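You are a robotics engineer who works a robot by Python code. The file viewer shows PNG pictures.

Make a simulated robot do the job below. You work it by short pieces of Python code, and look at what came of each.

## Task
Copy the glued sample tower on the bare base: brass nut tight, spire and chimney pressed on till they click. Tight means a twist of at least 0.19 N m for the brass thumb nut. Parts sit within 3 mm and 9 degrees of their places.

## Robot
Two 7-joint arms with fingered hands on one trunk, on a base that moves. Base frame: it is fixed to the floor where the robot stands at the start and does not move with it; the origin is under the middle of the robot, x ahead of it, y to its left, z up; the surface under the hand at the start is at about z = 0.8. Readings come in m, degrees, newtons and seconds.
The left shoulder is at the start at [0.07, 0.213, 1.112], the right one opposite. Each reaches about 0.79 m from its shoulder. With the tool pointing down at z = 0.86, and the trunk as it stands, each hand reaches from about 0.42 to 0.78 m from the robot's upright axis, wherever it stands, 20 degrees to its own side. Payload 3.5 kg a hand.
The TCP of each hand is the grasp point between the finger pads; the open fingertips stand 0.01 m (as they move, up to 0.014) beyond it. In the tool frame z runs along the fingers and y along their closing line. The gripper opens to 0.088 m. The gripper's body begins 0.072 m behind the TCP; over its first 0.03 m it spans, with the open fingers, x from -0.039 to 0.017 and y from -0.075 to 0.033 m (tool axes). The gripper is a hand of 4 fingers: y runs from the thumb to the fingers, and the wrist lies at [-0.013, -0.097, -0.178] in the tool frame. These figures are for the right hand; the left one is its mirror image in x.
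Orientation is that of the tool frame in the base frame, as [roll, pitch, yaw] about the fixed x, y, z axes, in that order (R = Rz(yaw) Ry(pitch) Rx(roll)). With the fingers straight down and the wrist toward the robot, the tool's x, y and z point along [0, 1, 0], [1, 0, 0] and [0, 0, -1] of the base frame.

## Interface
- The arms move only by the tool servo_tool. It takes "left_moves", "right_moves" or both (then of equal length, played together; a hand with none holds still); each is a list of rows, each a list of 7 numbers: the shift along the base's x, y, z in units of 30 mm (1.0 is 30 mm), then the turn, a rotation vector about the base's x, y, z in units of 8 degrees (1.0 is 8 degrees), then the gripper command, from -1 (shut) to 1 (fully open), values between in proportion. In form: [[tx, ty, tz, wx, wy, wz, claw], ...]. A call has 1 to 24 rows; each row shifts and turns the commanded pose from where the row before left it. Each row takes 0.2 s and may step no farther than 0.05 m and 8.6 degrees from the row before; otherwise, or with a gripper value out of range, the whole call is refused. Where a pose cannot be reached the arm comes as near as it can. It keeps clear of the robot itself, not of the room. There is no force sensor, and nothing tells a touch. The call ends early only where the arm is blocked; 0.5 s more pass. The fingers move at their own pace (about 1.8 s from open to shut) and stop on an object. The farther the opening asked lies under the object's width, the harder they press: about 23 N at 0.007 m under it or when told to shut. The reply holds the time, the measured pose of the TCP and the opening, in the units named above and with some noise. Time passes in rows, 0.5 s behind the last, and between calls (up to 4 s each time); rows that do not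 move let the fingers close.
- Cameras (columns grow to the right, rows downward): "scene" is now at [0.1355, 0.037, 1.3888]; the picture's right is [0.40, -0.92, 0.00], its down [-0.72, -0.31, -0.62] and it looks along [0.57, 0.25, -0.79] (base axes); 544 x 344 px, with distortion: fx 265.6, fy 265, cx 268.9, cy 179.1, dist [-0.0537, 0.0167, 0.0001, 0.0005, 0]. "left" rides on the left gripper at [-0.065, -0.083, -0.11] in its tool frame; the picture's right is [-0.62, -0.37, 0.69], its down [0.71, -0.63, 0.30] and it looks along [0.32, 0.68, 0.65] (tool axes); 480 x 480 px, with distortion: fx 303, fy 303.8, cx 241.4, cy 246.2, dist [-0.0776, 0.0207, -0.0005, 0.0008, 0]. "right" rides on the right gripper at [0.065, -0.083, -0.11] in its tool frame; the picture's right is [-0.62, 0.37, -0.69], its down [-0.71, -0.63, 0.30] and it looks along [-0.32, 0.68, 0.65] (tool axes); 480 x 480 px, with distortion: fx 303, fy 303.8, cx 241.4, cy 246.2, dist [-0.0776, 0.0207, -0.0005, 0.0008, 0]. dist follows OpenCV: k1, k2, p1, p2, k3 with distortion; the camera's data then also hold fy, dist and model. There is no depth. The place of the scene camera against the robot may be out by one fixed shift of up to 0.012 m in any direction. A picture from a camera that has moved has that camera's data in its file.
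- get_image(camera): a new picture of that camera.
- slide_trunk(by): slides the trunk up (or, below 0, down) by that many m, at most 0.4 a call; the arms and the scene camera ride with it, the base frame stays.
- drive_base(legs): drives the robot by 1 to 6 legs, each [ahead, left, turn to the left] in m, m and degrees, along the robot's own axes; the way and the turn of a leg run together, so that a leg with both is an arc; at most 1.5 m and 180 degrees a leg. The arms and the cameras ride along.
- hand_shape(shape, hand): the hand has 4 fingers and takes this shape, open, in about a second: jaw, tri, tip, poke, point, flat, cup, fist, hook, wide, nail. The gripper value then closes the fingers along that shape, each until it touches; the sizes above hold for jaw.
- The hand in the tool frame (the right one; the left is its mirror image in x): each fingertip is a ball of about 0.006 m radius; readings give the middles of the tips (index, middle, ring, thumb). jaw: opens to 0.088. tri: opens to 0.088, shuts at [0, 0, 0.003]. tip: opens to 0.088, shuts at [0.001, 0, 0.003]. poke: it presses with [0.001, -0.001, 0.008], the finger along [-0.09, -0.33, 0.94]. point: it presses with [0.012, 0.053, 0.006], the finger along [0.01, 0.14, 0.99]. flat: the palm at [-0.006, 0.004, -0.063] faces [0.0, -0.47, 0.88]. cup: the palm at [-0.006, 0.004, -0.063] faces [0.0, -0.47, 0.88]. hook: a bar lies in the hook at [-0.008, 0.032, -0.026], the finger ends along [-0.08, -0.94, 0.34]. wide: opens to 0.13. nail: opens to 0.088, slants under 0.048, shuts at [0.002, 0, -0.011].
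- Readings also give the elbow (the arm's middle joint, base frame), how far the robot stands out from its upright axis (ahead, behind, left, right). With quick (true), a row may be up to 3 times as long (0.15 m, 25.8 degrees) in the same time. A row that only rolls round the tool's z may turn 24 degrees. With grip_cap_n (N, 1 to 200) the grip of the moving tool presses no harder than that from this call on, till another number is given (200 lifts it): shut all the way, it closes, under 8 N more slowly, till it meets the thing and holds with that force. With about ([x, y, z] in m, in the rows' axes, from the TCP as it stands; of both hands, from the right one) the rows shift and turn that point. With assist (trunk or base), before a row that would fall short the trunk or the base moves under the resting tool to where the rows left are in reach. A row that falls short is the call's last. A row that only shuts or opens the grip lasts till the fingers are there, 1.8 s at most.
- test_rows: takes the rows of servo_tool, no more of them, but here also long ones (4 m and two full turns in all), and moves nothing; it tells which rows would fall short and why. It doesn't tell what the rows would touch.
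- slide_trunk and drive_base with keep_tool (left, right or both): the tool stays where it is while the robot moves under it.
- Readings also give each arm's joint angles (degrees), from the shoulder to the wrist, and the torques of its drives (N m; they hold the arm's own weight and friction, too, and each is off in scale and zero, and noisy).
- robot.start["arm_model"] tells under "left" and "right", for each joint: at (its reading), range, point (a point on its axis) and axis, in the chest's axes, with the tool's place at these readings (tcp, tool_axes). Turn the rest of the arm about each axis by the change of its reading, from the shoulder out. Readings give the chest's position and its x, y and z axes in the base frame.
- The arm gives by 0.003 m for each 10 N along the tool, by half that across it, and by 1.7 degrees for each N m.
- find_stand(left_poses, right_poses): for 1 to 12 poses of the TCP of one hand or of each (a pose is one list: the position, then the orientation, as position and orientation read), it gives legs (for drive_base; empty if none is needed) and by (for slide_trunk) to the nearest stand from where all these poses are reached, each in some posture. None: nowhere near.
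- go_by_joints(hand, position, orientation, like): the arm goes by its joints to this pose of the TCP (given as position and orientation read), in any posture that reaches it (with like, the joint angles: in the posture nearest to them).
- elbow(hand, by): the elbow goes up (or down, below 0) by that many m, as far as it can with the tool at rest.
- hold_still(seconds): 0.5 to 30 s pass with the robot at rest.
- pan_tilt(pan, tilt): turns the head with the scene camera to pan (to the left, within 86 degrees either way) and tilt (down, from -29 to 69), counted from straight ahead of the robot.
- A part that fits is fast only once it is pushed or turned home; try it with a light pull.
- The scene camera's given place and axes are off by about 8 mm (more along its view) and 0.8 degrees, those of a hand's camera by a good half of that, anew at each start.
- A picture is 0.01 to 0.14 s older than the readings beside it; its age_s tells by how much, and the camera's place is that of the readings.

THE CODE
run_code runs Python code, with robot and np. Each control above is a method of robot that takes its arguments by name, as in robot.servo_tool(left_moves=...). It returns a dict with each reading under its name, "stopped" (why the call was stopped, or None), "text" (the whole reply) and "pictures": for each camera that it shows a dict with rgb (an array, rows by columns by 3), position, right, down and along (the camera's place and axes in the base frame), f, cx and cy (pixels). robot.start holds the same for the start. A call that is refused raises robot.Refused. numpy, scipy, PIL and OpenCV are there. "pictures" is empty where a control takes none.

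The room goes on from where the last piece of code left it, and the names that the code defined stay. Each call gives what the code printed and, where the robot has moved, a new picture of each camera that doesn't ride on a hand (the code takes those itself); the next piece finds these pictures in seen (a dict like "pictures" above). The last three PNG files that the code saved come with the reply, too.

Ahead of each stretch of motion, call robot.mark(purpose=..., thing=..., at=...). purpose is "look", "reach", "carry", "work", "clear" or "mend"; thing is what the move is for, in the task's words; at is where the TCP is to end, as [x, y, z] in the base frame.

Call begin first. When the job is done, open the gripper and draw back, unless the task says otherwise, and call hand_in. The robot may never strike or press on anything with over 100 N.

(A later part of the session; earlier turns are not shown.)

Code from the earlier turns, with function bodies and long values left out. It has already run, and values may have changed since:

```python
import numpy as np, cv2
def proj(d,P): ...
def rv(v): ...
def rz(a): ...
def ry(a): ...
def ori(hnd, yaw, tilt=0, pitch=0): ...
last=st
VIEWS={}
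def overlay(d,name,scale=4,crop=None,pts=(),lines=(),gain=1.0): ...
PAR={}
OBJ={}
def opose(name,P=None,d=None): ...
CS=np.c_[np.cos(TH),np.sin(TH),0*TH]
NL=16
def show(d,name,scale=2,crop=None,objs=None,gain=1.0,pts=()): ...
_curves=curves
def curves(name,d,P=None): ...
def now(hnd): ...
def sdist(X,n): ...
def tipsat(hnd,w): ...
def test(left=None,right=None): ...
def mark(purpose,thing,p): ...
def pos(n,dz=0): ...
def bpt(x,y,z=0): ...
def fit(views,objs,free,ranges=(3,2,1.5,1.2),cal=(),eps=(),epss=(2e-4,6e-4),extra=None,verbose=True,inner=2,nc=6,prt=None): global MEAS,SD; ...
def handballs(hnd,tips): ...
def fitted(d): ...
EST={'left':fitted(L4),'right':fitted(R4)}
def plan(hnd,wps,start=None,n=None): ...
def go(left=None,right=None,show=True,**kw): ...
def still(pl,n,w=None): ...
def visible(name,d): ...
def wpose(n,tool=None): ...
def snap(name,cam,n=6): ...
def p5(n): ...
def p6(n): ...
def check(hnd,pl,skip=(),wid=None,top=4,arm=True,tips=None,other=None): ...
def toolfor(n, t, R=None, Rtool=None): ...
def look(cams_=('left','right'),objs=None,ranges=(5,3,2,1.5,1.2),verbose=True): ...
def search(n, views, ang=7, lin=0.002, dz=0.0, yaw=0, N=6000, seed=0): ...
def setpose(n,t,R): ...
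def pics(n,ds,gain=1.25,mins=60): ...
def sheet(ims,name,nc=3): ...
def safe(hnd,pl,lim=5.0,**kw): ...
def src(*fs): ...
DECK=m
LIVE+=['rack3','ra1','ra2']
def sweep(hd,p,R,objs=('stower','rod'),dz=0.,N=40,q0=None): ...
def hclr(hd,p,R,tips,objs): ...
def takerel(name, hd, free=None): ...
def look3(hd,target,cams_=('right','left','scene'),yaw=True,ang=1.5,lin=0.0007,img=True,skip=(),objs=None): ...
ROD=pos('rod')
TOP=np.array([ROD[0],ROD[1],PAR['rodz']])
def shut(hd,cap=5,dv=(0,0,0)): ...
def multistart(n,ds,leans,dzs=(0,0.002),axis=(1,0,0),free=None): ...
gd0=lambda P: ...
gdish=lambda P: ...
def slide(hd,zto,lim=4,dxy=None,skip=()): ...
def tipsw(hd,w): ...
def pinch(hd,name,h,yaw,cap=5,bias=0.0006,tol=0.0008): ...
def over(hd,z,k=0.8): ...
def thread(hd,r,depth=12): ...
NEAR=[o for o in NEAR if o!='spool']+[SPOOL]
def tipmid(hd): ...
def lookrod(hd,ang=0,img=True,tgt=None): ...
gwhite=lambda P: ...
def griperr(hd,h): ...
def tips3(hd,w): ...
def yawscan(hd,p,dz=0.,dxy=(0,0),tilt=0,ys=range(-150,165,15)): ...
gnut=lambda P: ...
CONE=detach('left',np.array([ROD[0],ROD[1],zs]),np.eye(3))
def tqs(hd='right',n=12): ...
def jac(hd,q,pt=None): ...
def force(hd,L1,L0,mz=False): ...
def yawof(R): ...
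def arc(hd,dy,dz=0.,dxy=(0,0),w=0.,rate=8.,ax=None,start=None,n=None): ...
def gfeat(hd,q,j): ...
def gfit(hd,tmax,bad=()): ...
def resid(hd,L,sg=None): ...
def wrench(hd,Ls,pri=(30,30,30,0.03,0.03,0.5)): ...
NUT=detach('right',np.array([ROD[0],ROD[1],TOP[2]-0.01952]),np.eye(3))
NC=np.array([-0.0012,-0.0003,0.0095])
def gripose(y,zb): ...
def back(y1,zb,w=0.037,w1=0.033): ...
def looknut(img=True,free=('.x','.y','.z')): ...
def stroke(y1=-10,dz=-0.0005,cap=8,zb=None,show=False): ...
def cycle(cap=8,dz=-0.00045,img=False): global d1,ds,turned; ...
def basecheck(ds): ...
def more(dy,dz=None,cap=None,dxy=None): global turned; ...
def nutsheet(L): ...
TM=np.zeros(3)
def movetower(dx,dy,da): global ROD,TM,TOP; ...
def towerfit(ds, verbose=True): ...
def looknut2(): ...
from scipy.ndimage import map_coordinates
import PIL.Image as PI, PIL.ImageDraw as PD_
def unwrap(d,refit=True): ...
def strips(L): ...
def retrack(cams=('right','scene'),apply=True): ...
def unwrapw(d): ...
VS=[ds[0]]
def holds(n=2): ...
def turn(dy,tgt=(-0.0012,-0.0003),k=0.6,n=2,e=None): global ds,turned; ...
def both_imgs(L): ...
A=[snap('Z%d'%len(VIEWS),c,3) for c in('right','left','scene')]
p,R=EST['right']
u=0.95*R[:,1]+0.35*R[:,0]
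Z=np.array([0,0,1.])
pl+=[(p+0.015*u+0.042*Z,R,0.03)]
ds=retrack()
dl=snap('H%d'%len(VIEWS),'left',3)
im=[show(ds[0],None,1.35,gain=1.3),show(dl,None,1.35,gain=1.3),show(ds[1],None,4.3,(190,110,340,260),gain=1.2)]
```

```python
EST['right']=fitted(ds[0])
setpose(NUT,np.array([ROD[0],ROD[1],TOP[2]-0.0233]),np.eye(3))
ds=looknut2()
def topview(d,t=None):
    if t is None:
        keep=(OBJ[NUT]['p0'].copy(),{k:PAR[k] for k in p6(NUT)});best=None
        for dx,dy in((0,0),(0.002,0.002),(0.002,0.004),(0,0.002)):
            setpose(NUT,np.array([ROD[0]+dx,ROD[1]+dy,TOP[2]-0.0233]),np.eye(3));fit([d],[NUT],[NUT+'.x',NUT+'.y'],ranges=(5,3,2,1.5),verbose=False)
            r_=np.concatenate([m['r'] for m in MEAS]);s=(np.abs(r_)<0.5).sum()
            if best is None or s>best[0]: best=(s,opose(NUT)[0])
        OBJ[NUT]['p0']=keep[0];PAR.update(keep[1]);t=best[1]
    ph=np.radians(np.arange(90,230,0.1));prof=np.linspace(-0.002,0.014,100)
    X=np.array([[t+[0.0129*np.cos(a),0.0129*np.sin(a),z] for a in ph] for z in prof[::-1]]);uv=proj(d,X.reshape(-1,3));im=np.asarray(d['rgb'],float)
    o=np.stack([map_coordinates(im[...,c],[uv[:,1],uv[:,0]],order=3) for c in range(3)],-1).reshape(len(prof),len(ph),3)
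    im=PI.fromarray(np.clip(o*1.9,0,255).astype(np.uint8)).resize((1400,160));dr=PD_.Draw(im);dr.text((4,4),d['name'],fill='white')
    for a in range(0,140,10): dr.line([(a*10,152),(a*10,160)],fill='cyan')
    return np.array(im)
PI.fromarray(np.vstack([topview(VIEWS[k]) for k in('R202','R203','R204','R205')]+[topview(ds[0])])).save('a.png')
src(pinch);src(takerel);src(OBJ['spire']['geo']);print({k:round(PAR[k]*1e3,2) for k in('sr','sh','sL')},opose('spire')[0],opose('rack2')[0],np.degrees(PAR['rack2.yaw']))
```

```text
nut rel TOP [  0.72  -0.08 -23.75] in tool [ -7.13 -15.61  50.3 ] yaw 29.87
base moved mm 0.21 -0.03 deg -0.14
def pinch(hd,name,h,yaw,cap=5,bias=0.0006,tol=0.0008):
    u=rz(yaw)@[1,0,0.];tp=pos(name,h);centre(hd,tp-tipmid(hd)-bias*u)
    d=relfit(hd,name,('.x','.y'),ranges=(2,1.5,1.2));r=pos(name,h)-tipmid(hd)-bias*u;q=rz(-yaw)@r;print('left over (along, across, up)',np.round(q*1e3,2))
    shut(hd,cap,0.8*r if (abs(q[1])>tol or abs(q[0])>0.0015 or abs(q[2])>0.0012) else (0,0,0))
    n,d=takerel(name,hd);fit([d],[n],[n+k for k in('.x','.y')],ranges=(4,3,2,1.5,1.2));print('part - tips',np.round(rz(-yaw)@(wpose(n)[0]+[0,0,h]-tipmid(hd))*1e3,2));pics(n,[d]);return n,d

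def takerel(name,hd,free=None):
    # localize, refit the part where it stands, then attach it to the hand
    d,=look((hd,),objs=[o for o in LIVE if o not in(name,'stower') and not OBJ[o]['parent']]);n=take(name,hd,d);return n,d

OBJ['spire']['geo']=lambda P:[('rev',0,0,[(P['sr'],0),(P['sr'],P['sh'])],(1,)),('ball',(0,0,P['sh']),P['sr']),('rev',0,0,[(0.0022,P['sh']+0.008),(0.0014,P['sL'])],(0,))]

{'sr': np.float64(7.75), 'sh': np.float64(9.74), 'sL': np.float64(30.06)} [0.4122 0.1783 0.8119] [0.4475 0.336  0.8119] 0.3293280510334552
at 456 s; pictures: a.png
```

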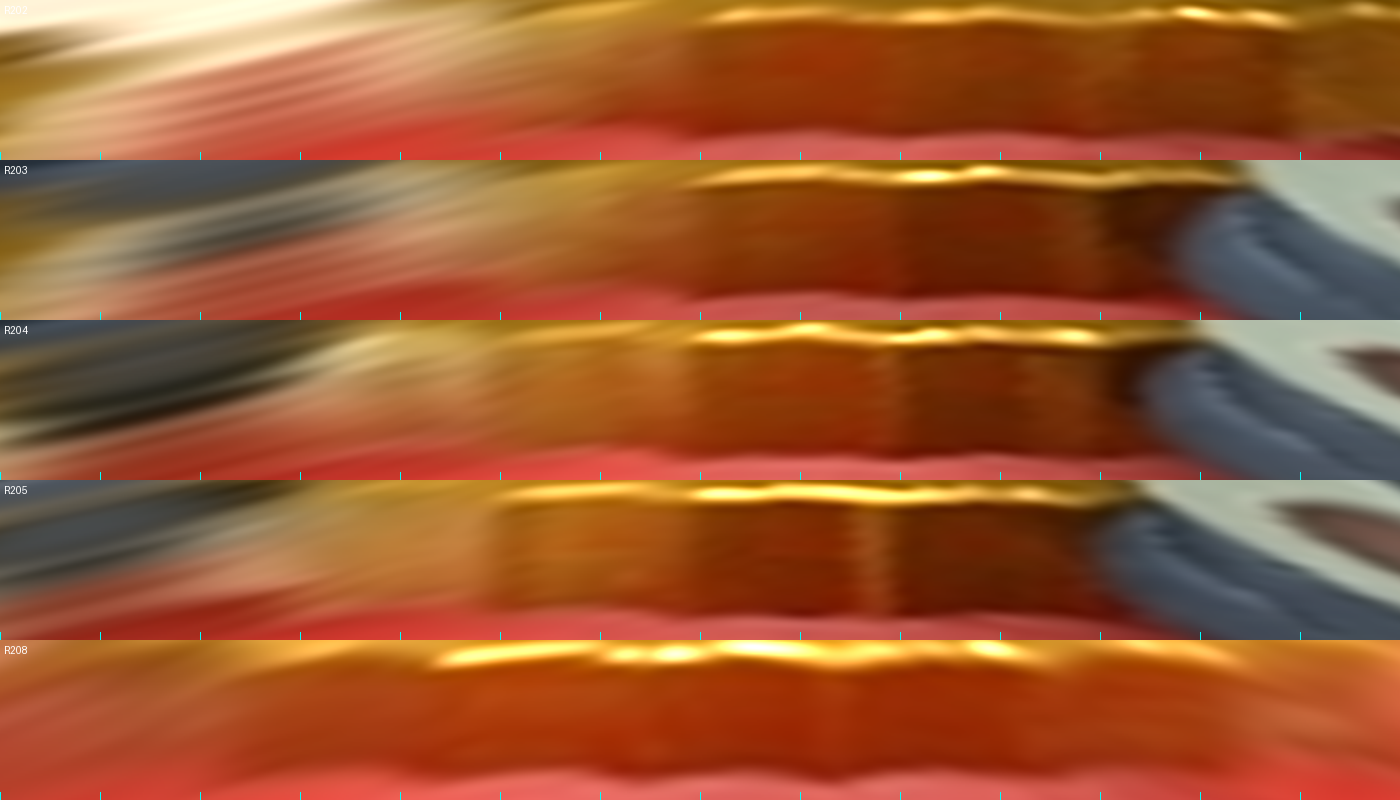

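```python
dR=ds[0];pR,RR=dR['tool']['right'];cP=RR.T@(dR['p']-pR);cRm=RR.T@np.array(dR['R']) if True else None
print(cP,np.round(cRm,2))
PIN=opose('pin')[0];print(PIN,TOP)
def sees(p,R,tg,tips):
    c=p+R@cP;B=handballs('right',tips)[:-7];C=p+B[:,:3]@R.T;v=tg-c;L=np.linalg.norm(v);v=v/L
    s=np.clip((C-c)@v,0.01,L);m=((np.linalg.norm(C-c-s[:,None]*v,axis=1)-B[:,3])/s).min()*303
    x=R.T@(tg-c);ax=np.array([[-0.62,0.37,-0.69],[-0.71,-0.63,0.30],[-0.32,0.68,0.65]])@x;uv=241+303*ax[:2]/ax[2]
    X=c+np.linspace(0.05,0.88,25)[:,None]*(tg-c);oc=min(sdist(X,o).min() for o in('stower',DECK,'ra2_2','ra1_4','tr1_2','purple_2'))
    return min(m,uv.min(),480-uv.max()),oc*1e3,L,uv
tips=tipsat('right',0.06);tips[3,0]=0;res=[]
for yaw in range(20,100,10):
  for x in np.arange(0.37,0.47,0.015):
    for y in np.arange(-0.16,-0.05,0.015):
      for z in(0.98,1.0,1.03):
        p=np.array([x,y,z]);R=ori('right',yaw);a=sees(p,R,TOP,tips)
        if a[0]<30: continue
        b=sees(p,R,PIN+[0,0,0.01],tips)
        if b[0]>18 and b[1]>2: res.append((round(a[2]+b[2],3),yaw,np.round(p,3).tolist(),int(a[0]),int(b[0]),int(b[1]),np.round(a[3]).tolist(),np.round(b[3]).tolist(),hclr('right',p,R,tips,['stower',CONE,'dish_2'])[0]))
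print(len(res))
for r_ in sorted(res)[:15]: print(r_)
```

```text
[ 0.0644 -0.0883 -0.1079] [[-0.62 -0.72 -0.33]
 [ 0.37 -0.63  0.68]
 [-0.7   0.3   0.65]]
[ 0.5548 -0.0388  0.8358] [0.4969 0.0325 1.0456]
411
(np.float64(0.473), 20, [0.46, -0.055, 0.98], 37, 52, 13, [297.0, 37.0], [193.0, 256.0], (36, 'dish_2'))
(np.float64(0.486), 30, [0.46, -0.055, 0.98], 57, 52, 17, [318.0, 57.0], [201.0, 270.0], (31, 'dish_2'))
(np.float64(0.495), 20, [0.46, -0.055, 1.0], 68, 64, 13, [263.0, 68.0], [182.0, 261.0], (37, 'cone_4'))
(np.float64(0.496), 20, [0.445, -0.055, 0.98], 42, 41, 14, [311.0, 42.0], [203.0, 251.0], (38, 'dish_2'))
(np.float64(0.497), 40, [0.46, -0.055, 0.98], 78, 47, 21, [336.0, 79.0], [208.0, 285.0], (27, 'dish_2'))
(np.float64(0.501), 20, [0.46, -0.07, 1.0], 38, 66, 16, [248.0, 39.0], [175.0, 249.0], (52, 'cone_4'))
(np.float64(0.505), 50, [0.46, -0.055, 0.98], 64, 31, 24, [353.0, 101.0], [213.0, 301.0], (25, 'dish_2'))
(np.float64(0.506), 40, [0.46, -0.07, 0.98], 54, 50, 23, [328.0, 54.0], [205.0, 271.0], (41, 'dish_2'))
(np.float64(0.507), 30, [0.46, -0.055, 1.0], 84, 62, 17, [284.0, 85.0], [190.0, 274.0], (31, 'cone_4'))
(np.float64(0.509), 30, [0.445, -0.055, 0.98], 65, 42, 17, [331.0, 65.0], [212.0, 266.0], (34, 'dish_2'))
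(np.float64(0.515), 30, [0.46, -0.07, 1.0], 58, 61, 20, [274.0, 58.0], [185.0, 261.0], (46, 'cone_4'))
(np.float64(0.516), 30, [0.445, -0.07, 0.98], 38, 38, 20, [320.0, 39.0], [207.0, 253.0], (47, 'dish_2'))
(np.float64(0.517), 20, [0.445, -0.055, 1.0], 70, 53, 14, [278.0, 71.0], [191.0, 256.0], (39, 'cone_4'))
(np.float64(0.517), 50, [0.46, -0.07, 0.98], 79, 44, 27, [347.0, 79.0], [211.0, 286.0], (38, 'dish_2'))
(np.float64(0.518), 40, [0.46, -0.085, 0.98], 30, 44, 26, [319.0, 30.0], [202.0, 257.0], (55, 'dish_2'))
at 456 s; pictures: none, as the robot has not moved
```

```python
for yaw,p in((50,[0.44,-0.095,1.0]),(45,[0.445,-0.095,1.0]),(40,[0.44,-0.09,1.0]),(50,[0.445,-0.105,1.01])):
    p=np.array(p);R=ori('right',yaw);print(yaw,p,sees(p,R,TOP,tips),sees(p,R,PIN+[0,0,0.01],tips),hclr('right',p,R,tips,['stower',CONE,'dish_2'])[0])
TL=tipsat('left',0.03)
SP=pos('spire',0.0088)
for yaw in(-30,-45,-60,-78,-90):
    R=ori('left',yaw);p=SP-R@np.array([0,0,0.003]);print(yaw,hclr('left',p,R,TL,['base','rack2','teal_2',DECK,'ra1_4']),sweep('left',p,R,('rod',),N=8)[:3])
d,=look(('left',),objs=[o for o in NEAR+['chim'] if o in LIVE]);print(EST['left'][0],now('left')[0])
```

```text
50 [ 0.44  -0.095  1.   ] (np.float64(85.0982326810809), np.float64(131.47927198279177), np.float64(0.23255290309010415), array([324.9435,  85.0982])) (np.float64(44.1495177776186), np.float64(29.280254987019855), np.float64(0.35260045941773993), array([212.2154, 268.878 ])) (70, 'cone_4')
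45 [ 0.445 -0.095  1.   ] (np.float64(67.37777017071596), np.float64(131.7051554527646), np.float64(0.22425439146051873), array([310.0416,  67.3778])) (np.float64(44.3882465334409), np.float64(28.372553925958158), np.float64(0.3485788038567858), array([204.4255, 260.1813])) (65, 'stower')
40 [ 0.44 -0.09  1.  ] (np.float64(63.60316223809633), np.float64(132.06453931018558), np.float64(0.21976363650847341), array([305.0623,  63.6032])) (np.float64(42.63165565327985), np.float64(26.49006130894828), np.float64(0.3496826406543415), array([203.8763, 256.1002])) (67, 'cone_4')
50 [ 0.445 -0.105  1.01 ] (np.float64(79.41244443896332), np.float64(132.43264943212483), np.float64(0.23874143996789027), array([305.3558,  79.4124])) (np.float64(46.98162846381809), np.float64(30.618934852468993), np.float64(0.3594943055327599), array([202.7638, 262.3103])) (63, 'stower')
-30 [(34, 'base'), (42, 'teal_2'), (48, 'rack2')] [(np.float64(1.052), np.float64(0.47), 5, 206), (np.float64(1.203), np.float64(0.44), 5, 206), (np.float64(1.225), np.float64(0.42), 5, 206)]
-45 [(29, 'base'), (38, 'teal_2'), (52, 'rack2')] [(np.float64(1.027), np.float64(0.47), 10, 211), (np.float64(1.221), np.float64(0.43), 9, 211), (np.float64(1.243), np.float64(0.41), 9, 211)]
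-60 [(25, 'base'), (36, 'teal_2'), (46, 'rack2')] [(np.float64(1.003), np.float64(0.46), 1, 211), (np.float64(1.222), np.float64(0.43), 14, 211), (np.float64(1.261), np.float64(0.38), 14, 211)]
-78 [(25, 'base'), (36, 'teal_2'), (38, 'rack2')] [(np.float64(0.994), np.float64(0.45), 1, 205), (np.float64(1.228), np.float64(0.42), 20, 205), (np.float64(1.238), np.float64(0.41), 20, 205)]
-90 [(25, 'base'), (34, 'rack2'), (36, 'teal_2')] [(np.float64(0.993), np.float64(0.44), 0, 198), (np.float64(1.233), np.float64(0.4), 25, 198), (np.float64(1.253), np.float64(0.37), 25, 198)]
Traceback (most recent call last):
  File "code27", line 5, in localize
    fit([d],static(d) if objs is None else objs,[],ranges=ranges,eps=[d['name']],verbose=False)
    ~~~^^^^^^^^^^^^^^^^^^^^^^^^^^^^^^^^^^^^^^^^^^^^^^^^^^^^^^^^^^^^^^^^^^^^^^^^^^^^^^^^^^^^^^^^
  File "code20", line 24, in fit
    upd();M=[m for d in views for o in objs if o in d['objs'] for m in [measure(o,d,Rg)] if m]
                                                                        ~~~~~~~^^^^^^^^
  File "code11", line 107, in measure
    idx,uv,tg,sp=visible(name,d)
                 ~~~~~~~^^^^^^^^
  File "code28", line 27, in visible
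    uv=proj(d,X);tg=proj(d,X+Tn*0.01)-uv;L=np.linalg.norm(tg,axis=1);ok&=L>1e-7
                           ~^~~~~~~~
ValueError: operands could not be broadcast together with shapes (352,3) (544,3)
at 456 s; pictures: none, as the robot has not moved
```

```python
d=snap('H%d'%len(VIEWS),'left',3)
for o in NEAR+['chim']:
    if o in d['objs']:
        try: visible(o,d)
        except Exception as e: print(o,e)
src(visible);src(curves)
```

```text
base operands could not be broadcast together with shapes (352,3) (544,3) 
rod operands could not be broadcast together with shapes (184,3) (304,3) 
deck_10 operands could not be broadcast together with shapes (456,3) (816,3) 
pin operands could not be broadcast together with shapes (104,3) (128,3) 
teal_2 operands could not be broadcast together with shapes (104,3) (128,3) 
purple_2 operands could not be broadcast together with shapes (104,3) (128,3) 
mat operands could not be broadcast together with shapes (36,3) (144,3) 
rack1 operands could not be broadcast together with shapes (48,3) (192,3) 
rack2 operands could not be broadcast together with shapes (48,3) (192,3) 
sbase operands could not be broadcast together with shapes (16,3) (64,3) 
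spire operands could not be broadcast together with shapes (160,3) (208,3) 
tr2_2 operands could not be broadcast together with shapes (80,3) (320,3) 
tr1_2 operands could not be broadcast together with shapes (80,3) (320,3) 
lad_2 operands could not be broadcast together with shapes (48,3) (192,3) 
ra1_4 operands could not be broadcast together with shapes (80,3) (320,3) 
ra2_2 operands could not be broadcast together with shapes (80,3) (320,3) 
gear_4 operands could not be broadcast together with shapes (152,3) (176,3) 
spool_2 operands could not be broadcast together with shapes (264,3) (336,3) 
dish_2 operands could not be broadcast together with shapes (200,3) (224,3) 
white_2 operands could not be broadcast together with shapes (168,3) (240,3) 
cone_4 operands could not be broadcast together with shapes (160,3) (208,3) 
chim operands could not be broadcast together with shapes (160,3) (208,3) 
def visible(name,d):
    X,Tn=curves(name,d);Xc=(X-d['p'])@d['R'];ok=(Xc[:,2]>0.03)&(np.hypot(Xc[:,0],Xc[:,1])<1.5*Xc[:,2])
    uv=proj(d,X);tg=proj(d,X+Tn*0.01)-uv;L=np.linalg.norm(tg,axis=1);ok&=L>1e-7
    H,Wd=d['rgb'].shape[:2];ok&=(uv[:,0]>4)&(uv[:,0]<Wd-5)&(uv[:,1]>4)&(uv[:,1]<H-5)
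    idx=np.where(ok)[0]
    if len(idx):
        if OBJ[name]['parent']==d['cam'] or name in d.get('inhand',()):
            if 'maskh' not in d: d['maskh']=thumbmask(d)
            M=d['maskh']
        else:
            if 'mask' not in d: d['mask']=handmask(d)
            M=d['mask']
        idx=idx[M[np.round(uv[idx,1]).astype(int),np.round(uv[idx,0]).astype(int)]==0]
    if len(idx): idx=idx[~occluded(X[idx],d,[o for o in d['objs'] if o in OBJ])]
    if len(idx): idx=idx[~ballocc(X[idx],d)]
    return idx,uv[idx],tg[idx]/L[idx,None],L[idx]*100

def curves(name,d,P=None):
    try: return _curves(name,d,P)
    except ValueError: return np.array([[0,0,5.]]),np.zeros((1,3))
at 456 s; pictures: none, as the robot has not moved
```

```python
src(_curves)
import types
def gl(f,seen=None):
    seen=set() if seen is None else seen
    def names(c): return set(c.co_names)|set().union(*[names(k) for k in c.co_consts if isinstance(k,types.CodeType)])
    for n in names(f.__code__):
        if n in seen or n not in globals(): continue
        seen.add(n)
        if isinstance(globals()[n],types.FunctionType): gl(globals()[n],seen)
    return seen
S_=set()
for f in(look,look3,check,go,plan,pinch,search,multistart,show,sweep,lookrod,slide): S_|=gl(f)
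print(sorted(n for n in S_ if not isinstance(globals()[n],(types.FunctionType,types.ModuleType))))
```

```text
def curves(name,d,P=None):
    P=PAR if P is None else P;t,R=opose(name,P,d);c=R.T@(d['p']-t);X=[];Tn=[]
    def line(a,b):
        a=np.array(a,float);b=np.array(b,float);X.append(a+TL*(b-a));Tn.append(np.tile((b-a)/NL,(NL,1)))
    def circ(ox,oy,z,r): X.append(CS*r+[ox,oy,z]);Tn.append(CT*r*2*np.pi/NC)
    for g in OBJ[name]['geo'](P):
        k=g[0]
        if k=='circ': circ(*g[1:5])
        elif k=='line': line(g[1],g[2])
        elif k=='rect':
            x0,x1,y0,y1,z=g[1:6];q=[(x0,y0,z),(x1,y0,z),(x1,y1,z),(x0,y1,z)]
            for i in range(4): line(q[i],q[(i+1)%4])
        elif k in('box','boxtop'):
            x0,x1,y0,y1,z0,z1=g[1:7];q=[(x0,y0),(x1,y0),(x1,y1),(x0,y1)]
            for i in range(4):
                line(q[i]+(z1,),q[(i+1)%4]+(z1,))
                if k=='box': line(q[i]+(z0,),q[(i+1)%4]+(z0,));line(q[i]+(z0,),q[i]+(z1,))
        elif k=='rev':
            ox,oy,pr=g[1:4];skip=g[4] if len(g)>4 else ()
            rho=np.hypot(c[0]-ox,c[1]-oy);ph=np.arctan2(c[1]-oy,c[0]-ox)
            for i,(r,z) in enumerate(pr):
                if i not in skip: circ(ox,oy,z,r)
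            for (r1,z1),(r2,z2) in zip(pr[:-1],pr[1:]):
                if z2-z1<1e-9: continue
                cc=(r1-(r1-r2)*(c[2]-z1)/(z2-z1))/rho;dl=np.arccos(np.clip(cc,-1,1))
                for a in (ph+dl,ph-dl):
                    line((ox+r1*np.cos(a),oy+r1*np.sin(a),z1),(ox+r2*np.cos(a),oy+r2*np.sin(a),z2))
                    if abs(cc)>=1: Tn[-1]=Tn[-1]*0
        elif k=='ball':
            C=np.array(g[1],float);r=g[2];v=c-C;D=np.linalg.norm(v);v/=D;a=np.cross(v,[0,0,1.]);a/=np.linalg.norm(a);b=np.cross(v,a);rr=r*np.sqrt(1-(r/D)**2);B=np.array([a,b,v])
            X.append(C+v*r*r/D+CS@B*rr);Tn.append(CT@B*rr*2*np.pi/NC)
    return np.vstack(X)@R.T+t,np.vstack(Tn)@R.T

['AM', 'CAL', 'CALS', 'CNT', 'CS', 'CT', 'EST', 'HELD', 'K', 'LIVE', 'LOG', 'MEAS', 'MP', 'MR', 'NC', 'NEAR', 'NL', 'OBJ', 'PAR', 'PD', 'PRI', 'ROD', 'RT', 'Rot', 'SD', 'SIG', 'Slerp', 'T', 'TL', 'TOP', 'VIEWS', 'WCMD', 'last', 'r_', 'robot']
at 456 s; pictures: none, as the robot has not moved
```

```python
import linecache
NCEN=NC.copy() if isinstance(NC,np.ndarray) else NCEN
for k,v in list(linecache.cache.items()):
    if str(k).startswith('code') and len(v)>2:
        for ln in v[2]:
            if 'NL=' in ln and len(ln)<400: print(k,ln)
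print(NL,len(CS))
NC=len(CS);TL=((np.arange(NL)+0.5)/NL)[:,None]
```

```text
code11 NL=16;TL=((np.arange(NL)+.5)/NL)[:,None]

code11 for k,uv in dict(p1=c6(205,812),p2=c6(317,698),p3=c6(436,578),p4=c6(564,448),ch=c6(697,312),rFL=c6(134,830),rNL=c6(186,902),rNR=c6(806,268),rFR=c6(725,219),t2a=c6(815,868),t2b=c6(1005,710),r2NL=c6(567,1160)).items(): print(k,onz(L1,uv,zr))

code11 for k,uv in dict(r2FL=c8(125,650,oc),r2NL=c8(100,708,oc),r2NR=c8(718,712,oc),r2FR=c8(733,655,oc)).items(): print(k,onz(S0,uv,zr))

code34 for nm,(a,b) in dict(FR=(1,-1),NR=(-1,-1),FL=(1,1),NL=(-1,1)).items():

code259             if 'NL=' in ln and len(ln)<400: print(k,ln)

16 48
at 456 s; pictures: none, as the robot has not moved
```

```python
ds=retrack();print(TM*[1e3,1e3,57.3])
ds=look(('right','left','scene'),objs=[o for o in NEAR+['chim'] if o in LIVE and o!=NUT])
fit([ds[0],ds[2]],[NUT],p5(NUT));print((opose(NUT)[0]-bpt(0,0))*1e3)
fit([ds[0],ds[2]],['rod'],['rod.x','rod.y']);print((opose('rod')[0]-bpt(0,0))*1e3,ROD,TOP)
fit([ds[0],ds[1],ds[2]],[DECK],[DECK+k for k in('.x','.y','.yaw')])
fit([ds[0],ds[2]],[CONE],p5(CONE));print((opose(CONE)[0]-bpt(0,0))*1e3)
print(EST['left'][0],now('left')[0])
im=[show(ds[0],None,2,gain=1.3),show(ds[1],None,2,gain=1.3)];sheet(im,'a.png',2)
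```

```text
R210 med 0.11 n 415 eps [ 0.3  0.3 -0.2  1.7 -0.8 -0.3] sd [0.23 0.21 0.1  0.42 0.52 0.22]
S210 med 0.15 n 591 eps [ 0.3 -0.6 -0.1 -0.9 -0.5  0. ] sd [0.49 0.49 0.21 0.7  0.6  0.29]
['right'] [ 0.32 -0.21 -0.1 ]
['scene'] [ 0.24 -0.22 -0.11]
['right', 'scene'] [ 0.34 -0.22 -0.12]
[-1.3653 -4.2911 -3.6351]
R211 med 0.32 n 1669 eps [ 0.4 -0.4  0.2  1.  -1.3 -1.2] sd [0.07 0.07 0.07 0.21 0.25 0.17]
    right fit-plan mm [0.19 0.03 0.01] deg [-0.01  0.03  0.02]
L211 med 0.39 n 390 eps [-0.4  0.1 -0.5  0.8  1.6  1.1] sd [0.04 0.03 0.04 0.34 0.39 0.33]
    left fit-plan mm [-0.62 -3.68  5.86] deg [-0.54 -0.16 -0.25]
S211 med 0.24 n 2234 eps [-0.3 -1.5 -0.2 -2.   0.2 -0.4] sd [0.25 0.33 0.2  0.54 0.4  0.31]
med|r| R211:0.23/110 S211:0.19/117
nut_2.x=0.92(0.26)  nut_2.y=0.06(0.14)  nut_2.z=-0.56(0.37)  nut_2.rx=0.78(0.62)  nut_2.ry=0.15(0.48)
[  0.9294   0.0554 185.9858]
med|r| R211:0.50/116 S211:0.61/120
rod.x=497.78(0.12)  rod.y=32.60(0.08)
[0.8076 0.129  0.    ] [0.497  0.0325 0.    ] [0.497  0.0325 1.0456]
med|r| R211:0.22/373 L211:0.34/185 S211:0.26/372
deck_10.x=0.37(0.02)  deck_10.y=-0.02(0.02)  deck_10.yaw=0.06(0.03)
med|r| R211:0.08/90 S211:0.19/95
cone_4.x=-0.12(0.15)  cone_4.y=0.48(0.06)  cone_4.z=-0.20(0.24)  cone_4.rx=0.23(0.42)  cone_4.ry=0.13(0.36)
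[ -0.0729   0.4744 166.8008]
[0.5231 0.1048 0.8532] [0.5234 0.1047 0.8528]
at 456 s; pictures: a.png
```

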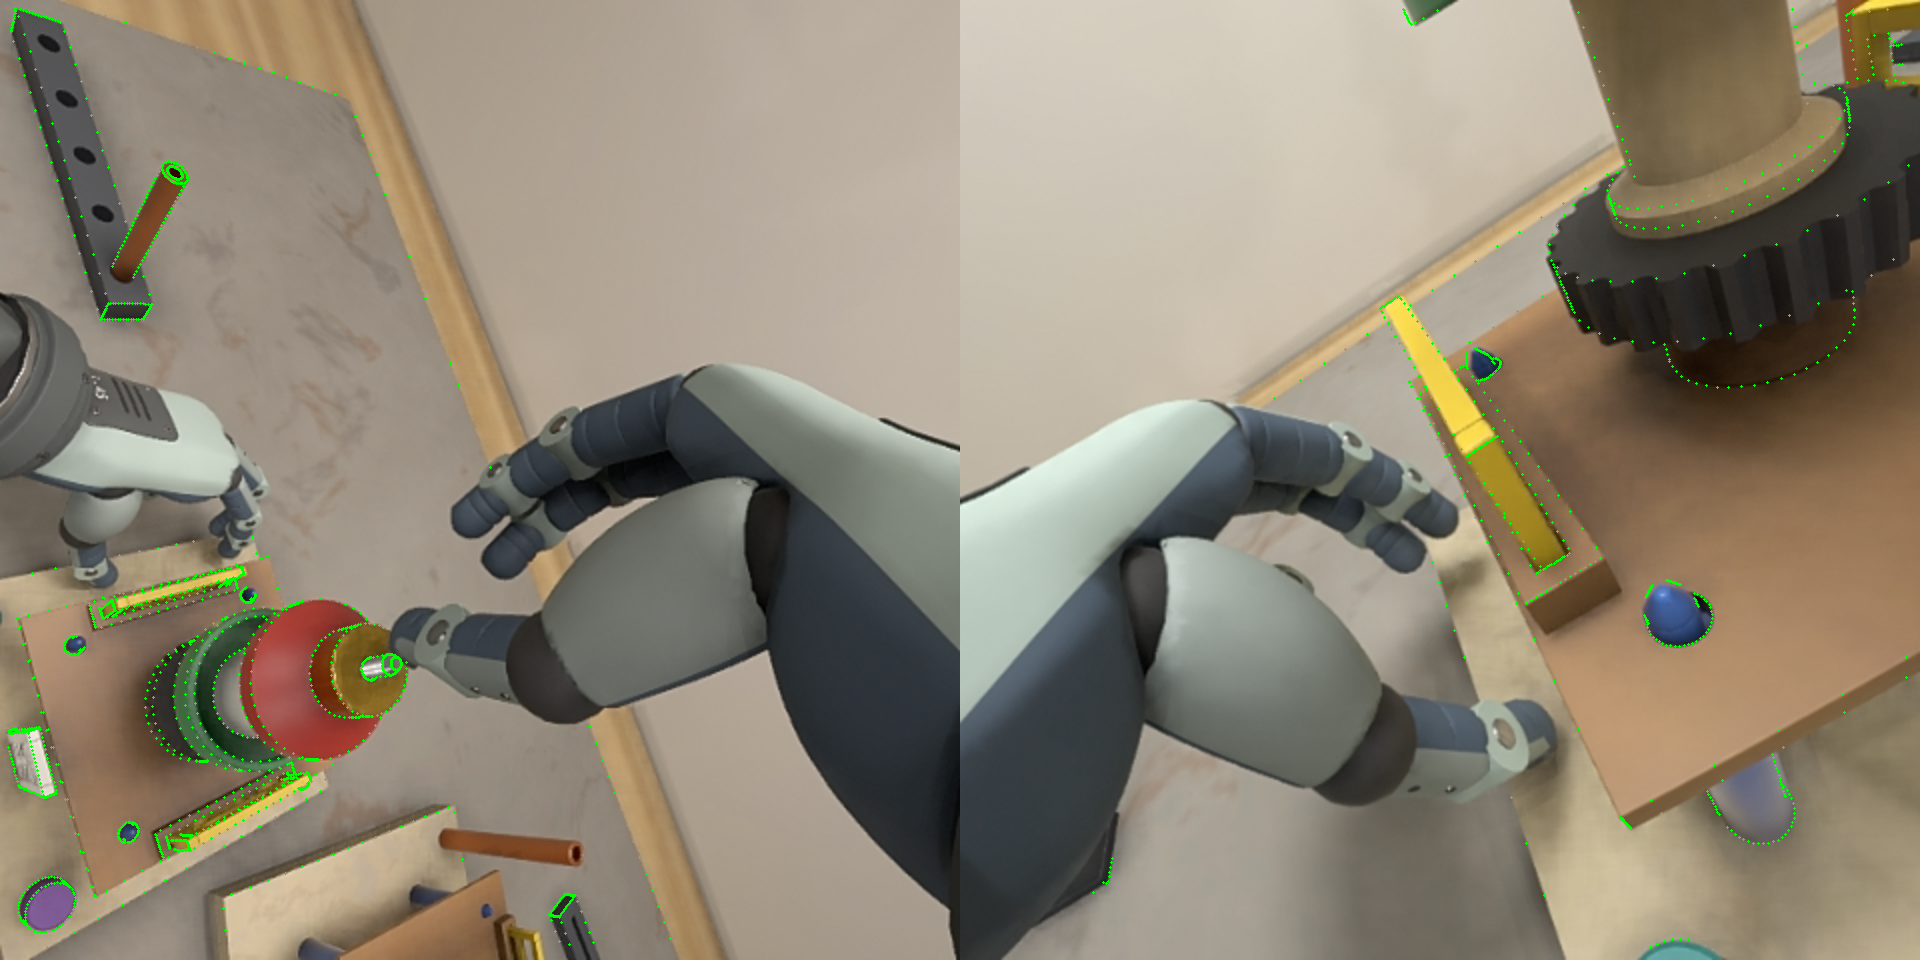

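```python
PAR['rod.x'],PAR['rod.y']=ROD[0]+0.0003,ROD[1]
setpose(NUT,np.array([ROD[0]+0.0003,ROD[1],TOP[2]-0.0233]),np.eye(3))
pL0,RL0=EST['left'];pL0=pL0+np.array([0.0006,0.0037,-0.0059]);RL0=rv(np.radians([0.54,0.16,0.25]))@RL0;EST['left']=(pL0,RL0)
YS=-72;RS=ori('left',YS);HS=0.0088
gp=pos('spire',HS)-RS@np.array([0,0.0003,0.003])
wl=[dict(p=pL0+[0,0.004,0.018],v=0.012,r=0.008),dict(p=np.array([0.48,0.16,0.885]),R=ori('left',-32,12,6),w=0.04,r=0.025,v=0.025),dict(p=gp+[0,0,0.045],R=RS,w=0.031,r=0.015,v=0.025),dict(p=gp+[0,0,0.012],v=0.012)]
pR0,RR0=EST['right'];RP=np.array([0.44,-0.095,1.0])
wr=[dict(p=np.array([0.475,-0.04,1.07]),R=ori('right',42),w=0.05,r=0.03,v=0.025),dict(p=RP,R=ori('right',50),w=0.06,v=0.02)]
pL=still(plan('left',wl),1);pR=plan('right',wr,n=len(pL)-4);pR=still(pR,3)
safe('left',pL,5,other=pR,top=5,skip=('base',));safe('right',pR,8,other=pL,top=4);check('left',pL[3:],top=3);test(pL,None)
mark('reach','spire',gp);go(left=pL,right=pR)
ds=look(('left','right','scene'),objs=[o for o in NEAR+['chim'] if o in LIVE and o!='spire'])
fit([ds[0]],['spire'],['spire.x','spire.y'],ranges=(5,3,2,1.5,1.2))
print('spire - tips',np.round(rz(-YS)@(pos('spire',HS)-tipmid('left'))*1e3,2),last['left_fingertips'])
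im=[show(ds[0],None,2,gain=1.3),show(ds[1],None,2,gain=1.3)];sheet(im,'a.png',2)
```

```text
left rows 16 margin 17 err 0.0000 [('spire', 10.2, 14, 10), ('mat', 13.9, 14, 21), ('tr2_2', 18.4, 0, 10), ('deck_10', 23.0, 0, 15), ('p3_4', 25.3, 0, 21)]
right rows 16 margin 14 err 0.0000 [('rod', 19.0, 2, 21), ('nut_2', 27.1, 3, 21), ('cone_4', 39.9, 2, 21), ('white_2', 54.6, 8, 21)]
left rows 13 margin 17 err 0.0000 [('spire', 10.2, 11, 10), ('mat', 13.9, 11, 21), ('base', 26.8, 0, 10)]
left every row is in reach
left fingertips at the last pose, as now bent (base frame): [[0.327, 0.294, 0.831], [0.338, 0.303, 0.832], [0.325, 0.34, 0.881], [0.292, 0.345, 0.832]]
t 459.5 left at [0.4108 0.1774 0.8356] err mm [-1.27 -1.24 -0.12] deg [-0.47  0.05 -0.58] w 0.03 q [136.6, 33.7, 0.7, 127.2, -13.1, -8.3, -94.3]
t 459.5 right at [ 0.4414 -0.0926  1.0008] err mm [1.41 2.4  0.77] deg [ 0.23 -0.1  -0.28] w 0.0577 q [140.9, 45.9, 57.6, 130.5, 41.0, -7.8, -49.7]
L212 med 0.37 n 1188 eps [ 1.2 -0.1 -0.4 -3.8 -1.4  1.1] sd [0.11 0.12 0.05 0.45 0.47 0.37]
    left fit-plan mm [-1.95 -0.45 -0.59] deg [-0.32 -0.09 -0.45]
R212 med 0.25 n 2191 eps [ 1.7  1.   0.3 -0.2 -0.   0.3] sd [0.08 0.07 0.08 0.25 0.28 0.19]
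    right fit-plan mm [2.97 1.37 1.42] deg [ 0.24 -0.09 -0.3 ]
S212 med 0.22 n 2179 eps [-0.2 -1.3 -0.  -1.9 -0.  -0.5] sd [0.26 0.32 0.22 0.53 0.44 0.31]
med|r| L212:0.35/133
spire.x=412.32(0.11)  spire.y=177.92(0.07)
spire - tips [  1.48   1.33 -10.98] [[-0.0062, 0.0213, 0.003], [0.0087, 0.0207, 0.0029], [0.021, -0.006, -0.0473], [0.0001, -0.0222, 0.0039]]
at 460 s; pictures: scene, a.png
```

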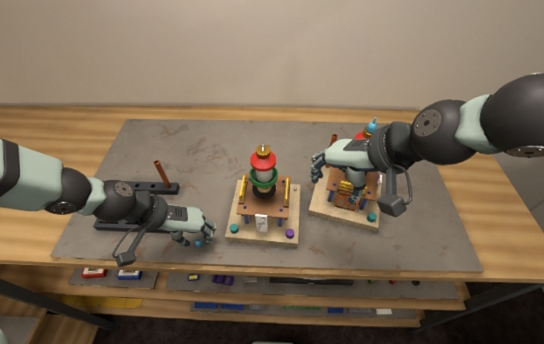

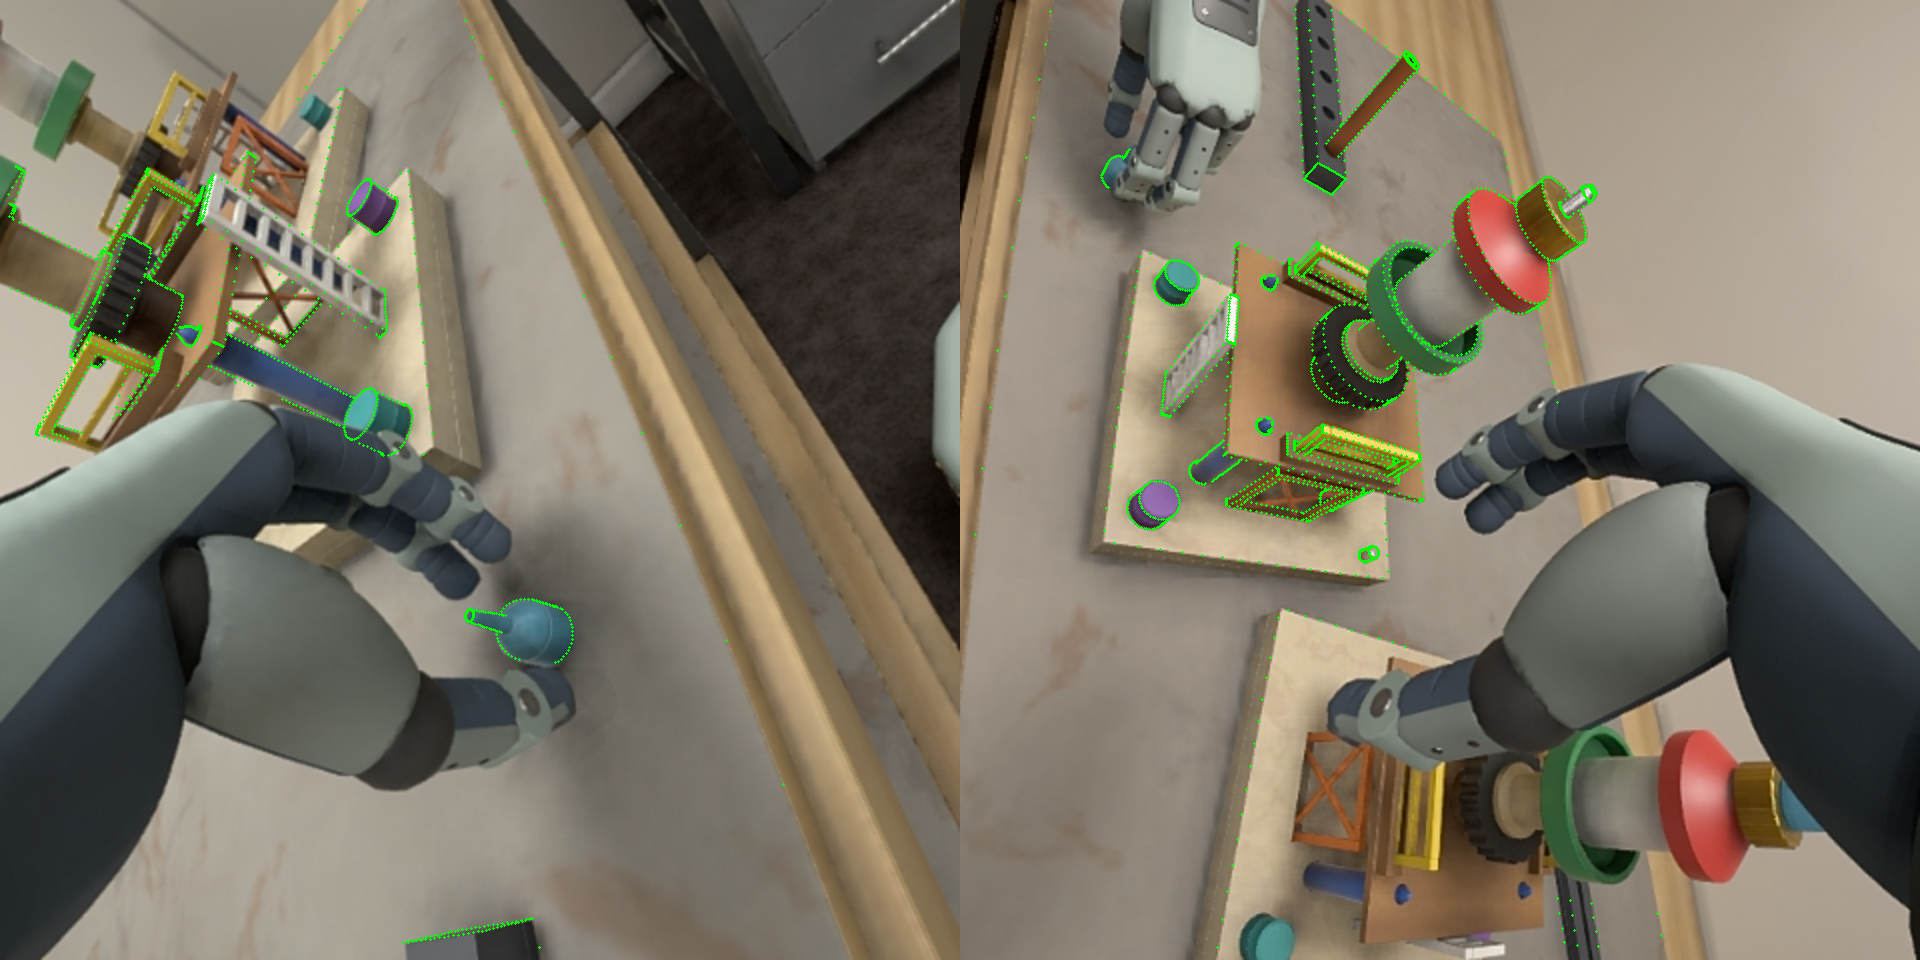

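```python
NEAR.append(NUT) if NUT not in NEAR else None
nl,d=pinch('left','spire',HS,YS,cap=6,bias=0.0009)
print(nl,np.round(opose(nl)[0]*1e3,2),np.round(wrench('left',last)[0],2))
```

```text
t 460.2 left at [0.4118 0.1782 0.8235] err mm [ 0.27  0.14 -0.71] deg [-0.13  0.16 -0.13] w 0.03 q [133.9, 33.7, 1.2, 125.9, -13.7, -7.6, -95.1]
L213 med 0.41 n 1327 eps [-1.4  0.3 -0.3 -1.7 -2.   2.2] sd [0.1  0.11 0.05 0.42 0.45 0.36]
    left fit-plan mm [1.57 0.51 0.53] deg [-0.05 -0.02 -0.11]
med|r| L213:0.50/112
spire.x=412.50(0.11)  spire.y=178.14(0.07)
left over (along, across, up) [-0.16 -1.42 -0.53]
t 462.1 left at [0.412  0.1771 0.8227] err mm [ 0.   -1.24 -1.6 ] deg [-0.01  0.19  0.11] w 0.0105 q [133.8, 33.8, 1.2, 126.1, -13.8, -7.3, -95.2]
[[-0.0075, 0.0131, 0.0033], [0.0067, 0.0119, 0.003], [0.0216, -0.0057, -0.0507], [0.0004, -0.0095, 0.0014]]
L214 med 0.43 n 1346 eps [ 0.1  0.8 -1.2 -0.5 -3.3  3.7] sd [0.1  0.1  0.05 0.4  0.45 0.32]
    left fit-plan mm [ 0.13  0.07 -0.76] deg [ 0.03 -0.09  0.05]
spire_1 origin in hand [ 0.18  0.24 11.54] axis at tips [0.2 0.3] lean [0.16 0.41]
med|r| L214:0.46/63
spire_1.x=-0.06(0.15)  spire_1.y=1.36(0.11)
part - tips [-2.51  0.58 -0.48]
spire_1 [ 0.54 -1.08 11.53] [ 0.23 -0.28 -0.41 -0.   -0.   -0.02]
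at 462 s; pictures: scene, a.png
```

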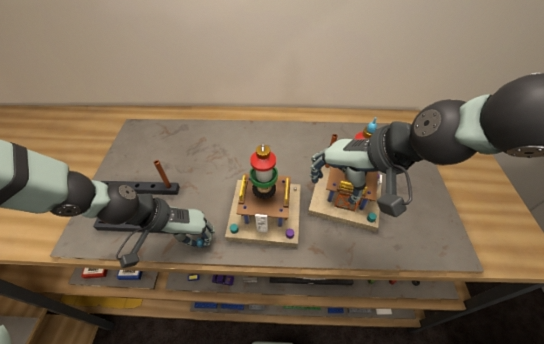

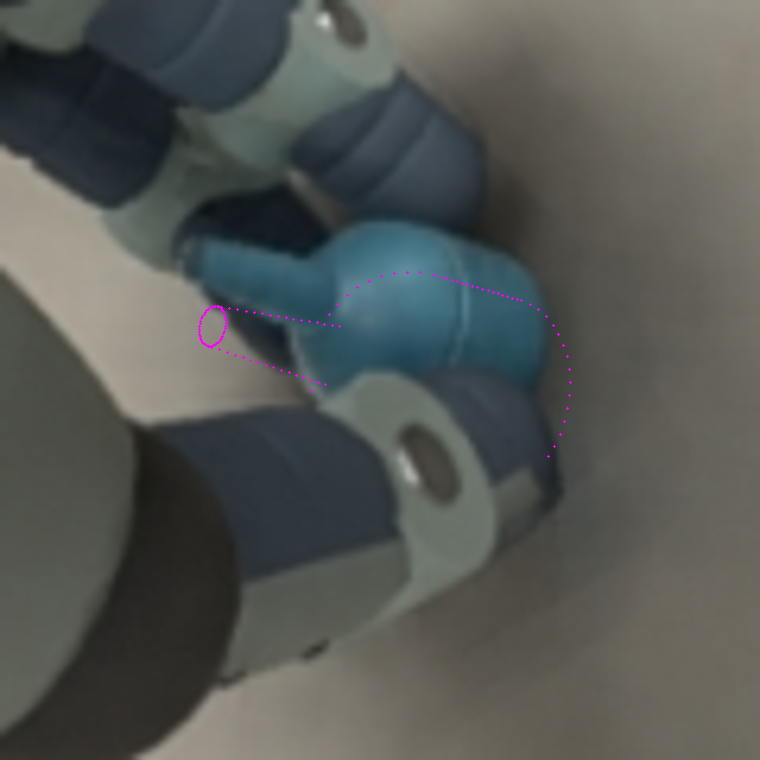

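```python
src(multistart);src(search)
ds=look(('left','right'),objs=[o for o in NEAR+['chim'] if o in LIVE],verbose=False)
setpose(nl,np.array([0.0,0.0025,0.0112]),OBJ[nl]['R0'])
search(nl,ds,ang=6,lin=0.0012,dz=0.0007,yaw=0,N=6000)
fit(ds,[nl],p5(nl),ranges=(2,1.5,1.2,1.2));t,R=opose(nl);print(t*1e3,np.degrees(R[:2,2]));print(wpose(nl)[0]);pics(nl,ds)
```

```text
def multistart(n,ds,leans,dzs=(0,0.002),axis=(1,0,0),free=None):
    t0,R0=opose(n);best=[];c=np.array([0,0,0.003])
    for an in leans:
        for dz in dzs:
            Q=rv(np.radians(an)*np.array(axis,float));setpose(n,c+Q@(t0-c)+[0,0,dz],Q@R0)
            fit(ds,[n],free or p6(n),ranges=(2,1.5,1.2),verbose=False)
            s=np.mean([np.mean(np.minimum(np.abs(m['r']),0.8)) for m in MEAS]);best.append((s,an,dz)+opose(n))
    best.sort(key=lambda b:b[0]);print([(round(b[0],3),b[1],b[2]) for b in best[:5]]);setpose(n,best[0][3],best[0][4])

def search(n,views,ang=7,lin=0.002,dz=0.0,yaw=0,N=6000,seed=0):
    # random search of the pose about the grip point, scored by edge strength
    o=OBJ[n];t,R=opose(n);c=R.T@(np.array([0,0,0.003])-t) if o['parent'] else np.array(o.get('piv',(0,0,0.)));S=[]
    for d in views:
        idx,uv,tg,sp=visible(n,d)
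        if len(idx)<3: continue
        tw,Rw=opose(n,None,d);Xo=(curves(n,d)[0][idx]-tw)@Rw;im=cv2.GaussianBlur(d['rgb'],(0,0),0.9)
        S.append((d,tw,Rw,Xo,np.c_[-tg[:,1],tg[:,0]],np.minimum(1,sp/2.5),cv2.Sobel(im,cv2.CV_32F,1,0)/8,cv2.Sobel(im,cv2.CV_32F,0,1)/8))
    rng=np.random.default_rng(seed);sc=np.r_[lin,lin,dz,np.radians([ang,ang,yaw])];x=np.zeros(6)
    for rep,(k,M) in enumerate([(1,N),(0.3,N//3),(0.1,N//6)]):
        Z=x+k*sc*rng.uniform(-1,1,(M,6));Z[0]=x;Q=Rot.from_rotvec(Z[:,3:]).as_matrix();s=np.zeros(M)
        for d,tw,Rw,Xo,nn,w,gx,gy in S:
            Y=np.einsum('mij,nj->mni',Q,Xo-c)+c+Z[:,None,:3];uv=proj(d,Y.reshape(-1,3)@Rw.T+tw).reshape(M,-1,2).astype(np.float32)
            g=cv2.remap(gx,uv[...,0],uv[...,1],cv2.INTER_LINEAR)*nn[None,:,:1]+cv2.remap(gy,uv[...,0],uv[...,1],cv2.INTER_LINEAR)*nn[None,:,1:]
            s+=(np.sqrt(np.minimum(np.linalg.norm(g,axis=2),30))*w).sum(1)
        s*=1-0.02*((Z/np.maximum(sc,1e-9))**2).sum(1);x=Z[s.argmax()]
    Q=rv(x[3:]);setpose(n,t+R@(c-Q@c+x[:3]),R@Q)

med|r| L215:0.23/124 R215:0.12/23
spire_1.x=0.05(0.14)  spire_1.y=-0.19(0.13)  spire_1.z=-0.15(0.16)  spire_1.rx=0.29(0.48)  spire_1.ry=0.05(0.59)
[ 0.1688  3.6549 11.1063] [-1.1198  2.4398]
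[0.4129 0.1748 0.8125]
at 462 s; pictures: a.png, b.png
```

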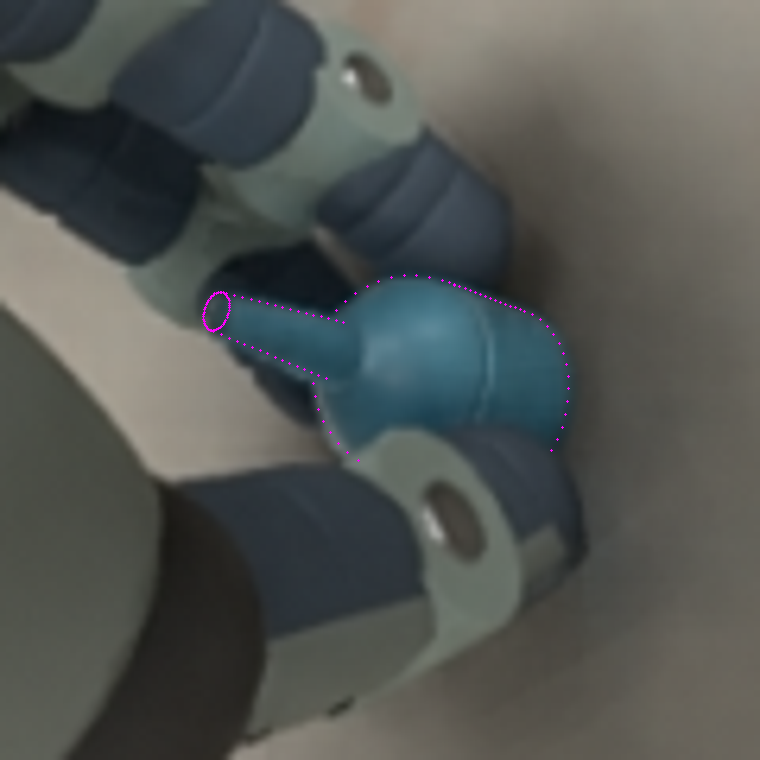

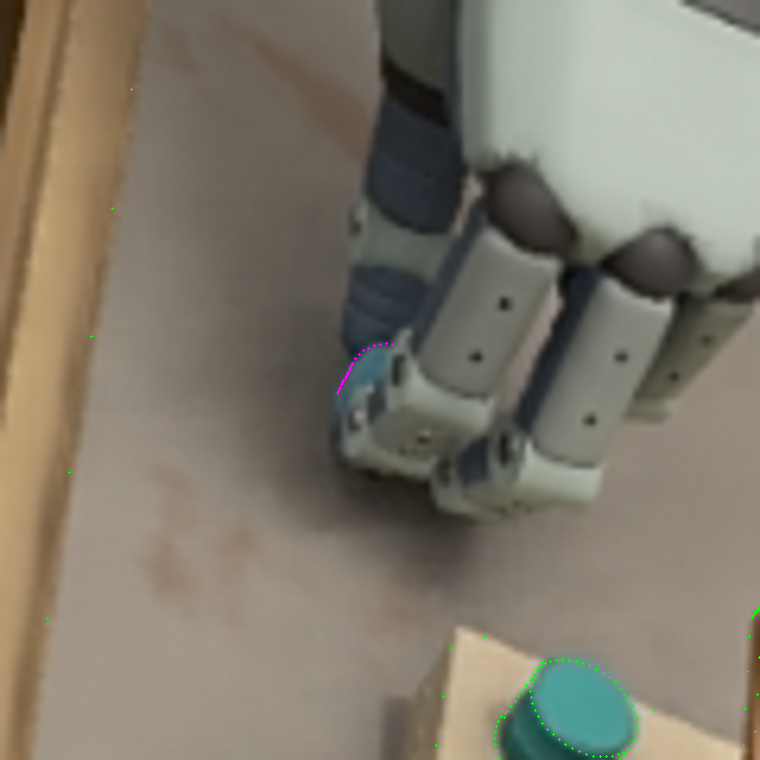

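```python
p0,R0=EST['left']
a,Ra=toolfor(nl,TOP+[0,0,0.007],Rtool=ori('left',-76))
wl=[dict(p=p0+[0,0,0.025],v=0.012,r=0.012),dict(p=np.array([0.45,0.13,1.02]),v=0.04,r=0.04),dict(p=a+[-0.008,0.02,0.014],R=Ra,v=0.03,r=0.015),dict(p=a,R=Ra,v=0.01)]
pl=still(plan('left',wl),1);safe('left',pl,6,top=5,skip=('mat',));test(pl,None)
mark('carry','spire',toolfor(nl,TOP-[0,0,0.010],Rtool=Ra)[0]);go(left=pl)
ds,r=lookrod('left',ang=3);print(r*1e3,last['left_fingertips']);LF=[last]
```

```text
left rows 15 margin 10 err 0.0000 [('rod', 9.1, 13, 'part'), ('nut_2', 18.7, 13, 'part'), ('cone_4', 30.3, 13, 'part'), ('base', 30.5, 0, 15), ('teal_2', 42.5, 0, 15)]
left every row is in reach
left fingertips at the last pose, as now bent (base frame): [[0.447, 0.208, 1.06], [0.458, 0.217, 1.061], [0.458, 0.243, 1.113], [0.44, 0.23, 1.061]]
t 465.7 left at [0.4975 0.0362 1.0641] err mm [ 1.51 -0.27  0.52] deg [-0.03  0.04 -0.02] w 0.0096 q [152.1, 17.5, 26.6, 103.0, -10.9, -38.0, -54.5]
med|r| L216:0.23/118 R216:0.30/125 S216:0.26/120

spire_1 rel mm [1.15 1.22 6.51] tilt [1.35 0.89] yaw -3.51
in hand [-0.48  2.62 11.09] [0.16 1.96] tq [16.33, 0.14, 2.91, -3.62, -0.48, 0.2, -0.02]
[1.1512 1.2218 6.5064] [[-0.0066, 0.0127, 0.0034], [0.0067, 0.0119, 0.003], [0.0213, -0.0037, -0.0547], [-0.0012, -0.0097, 0.0032]]
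at 466 s; pictures: scene, a.png
```

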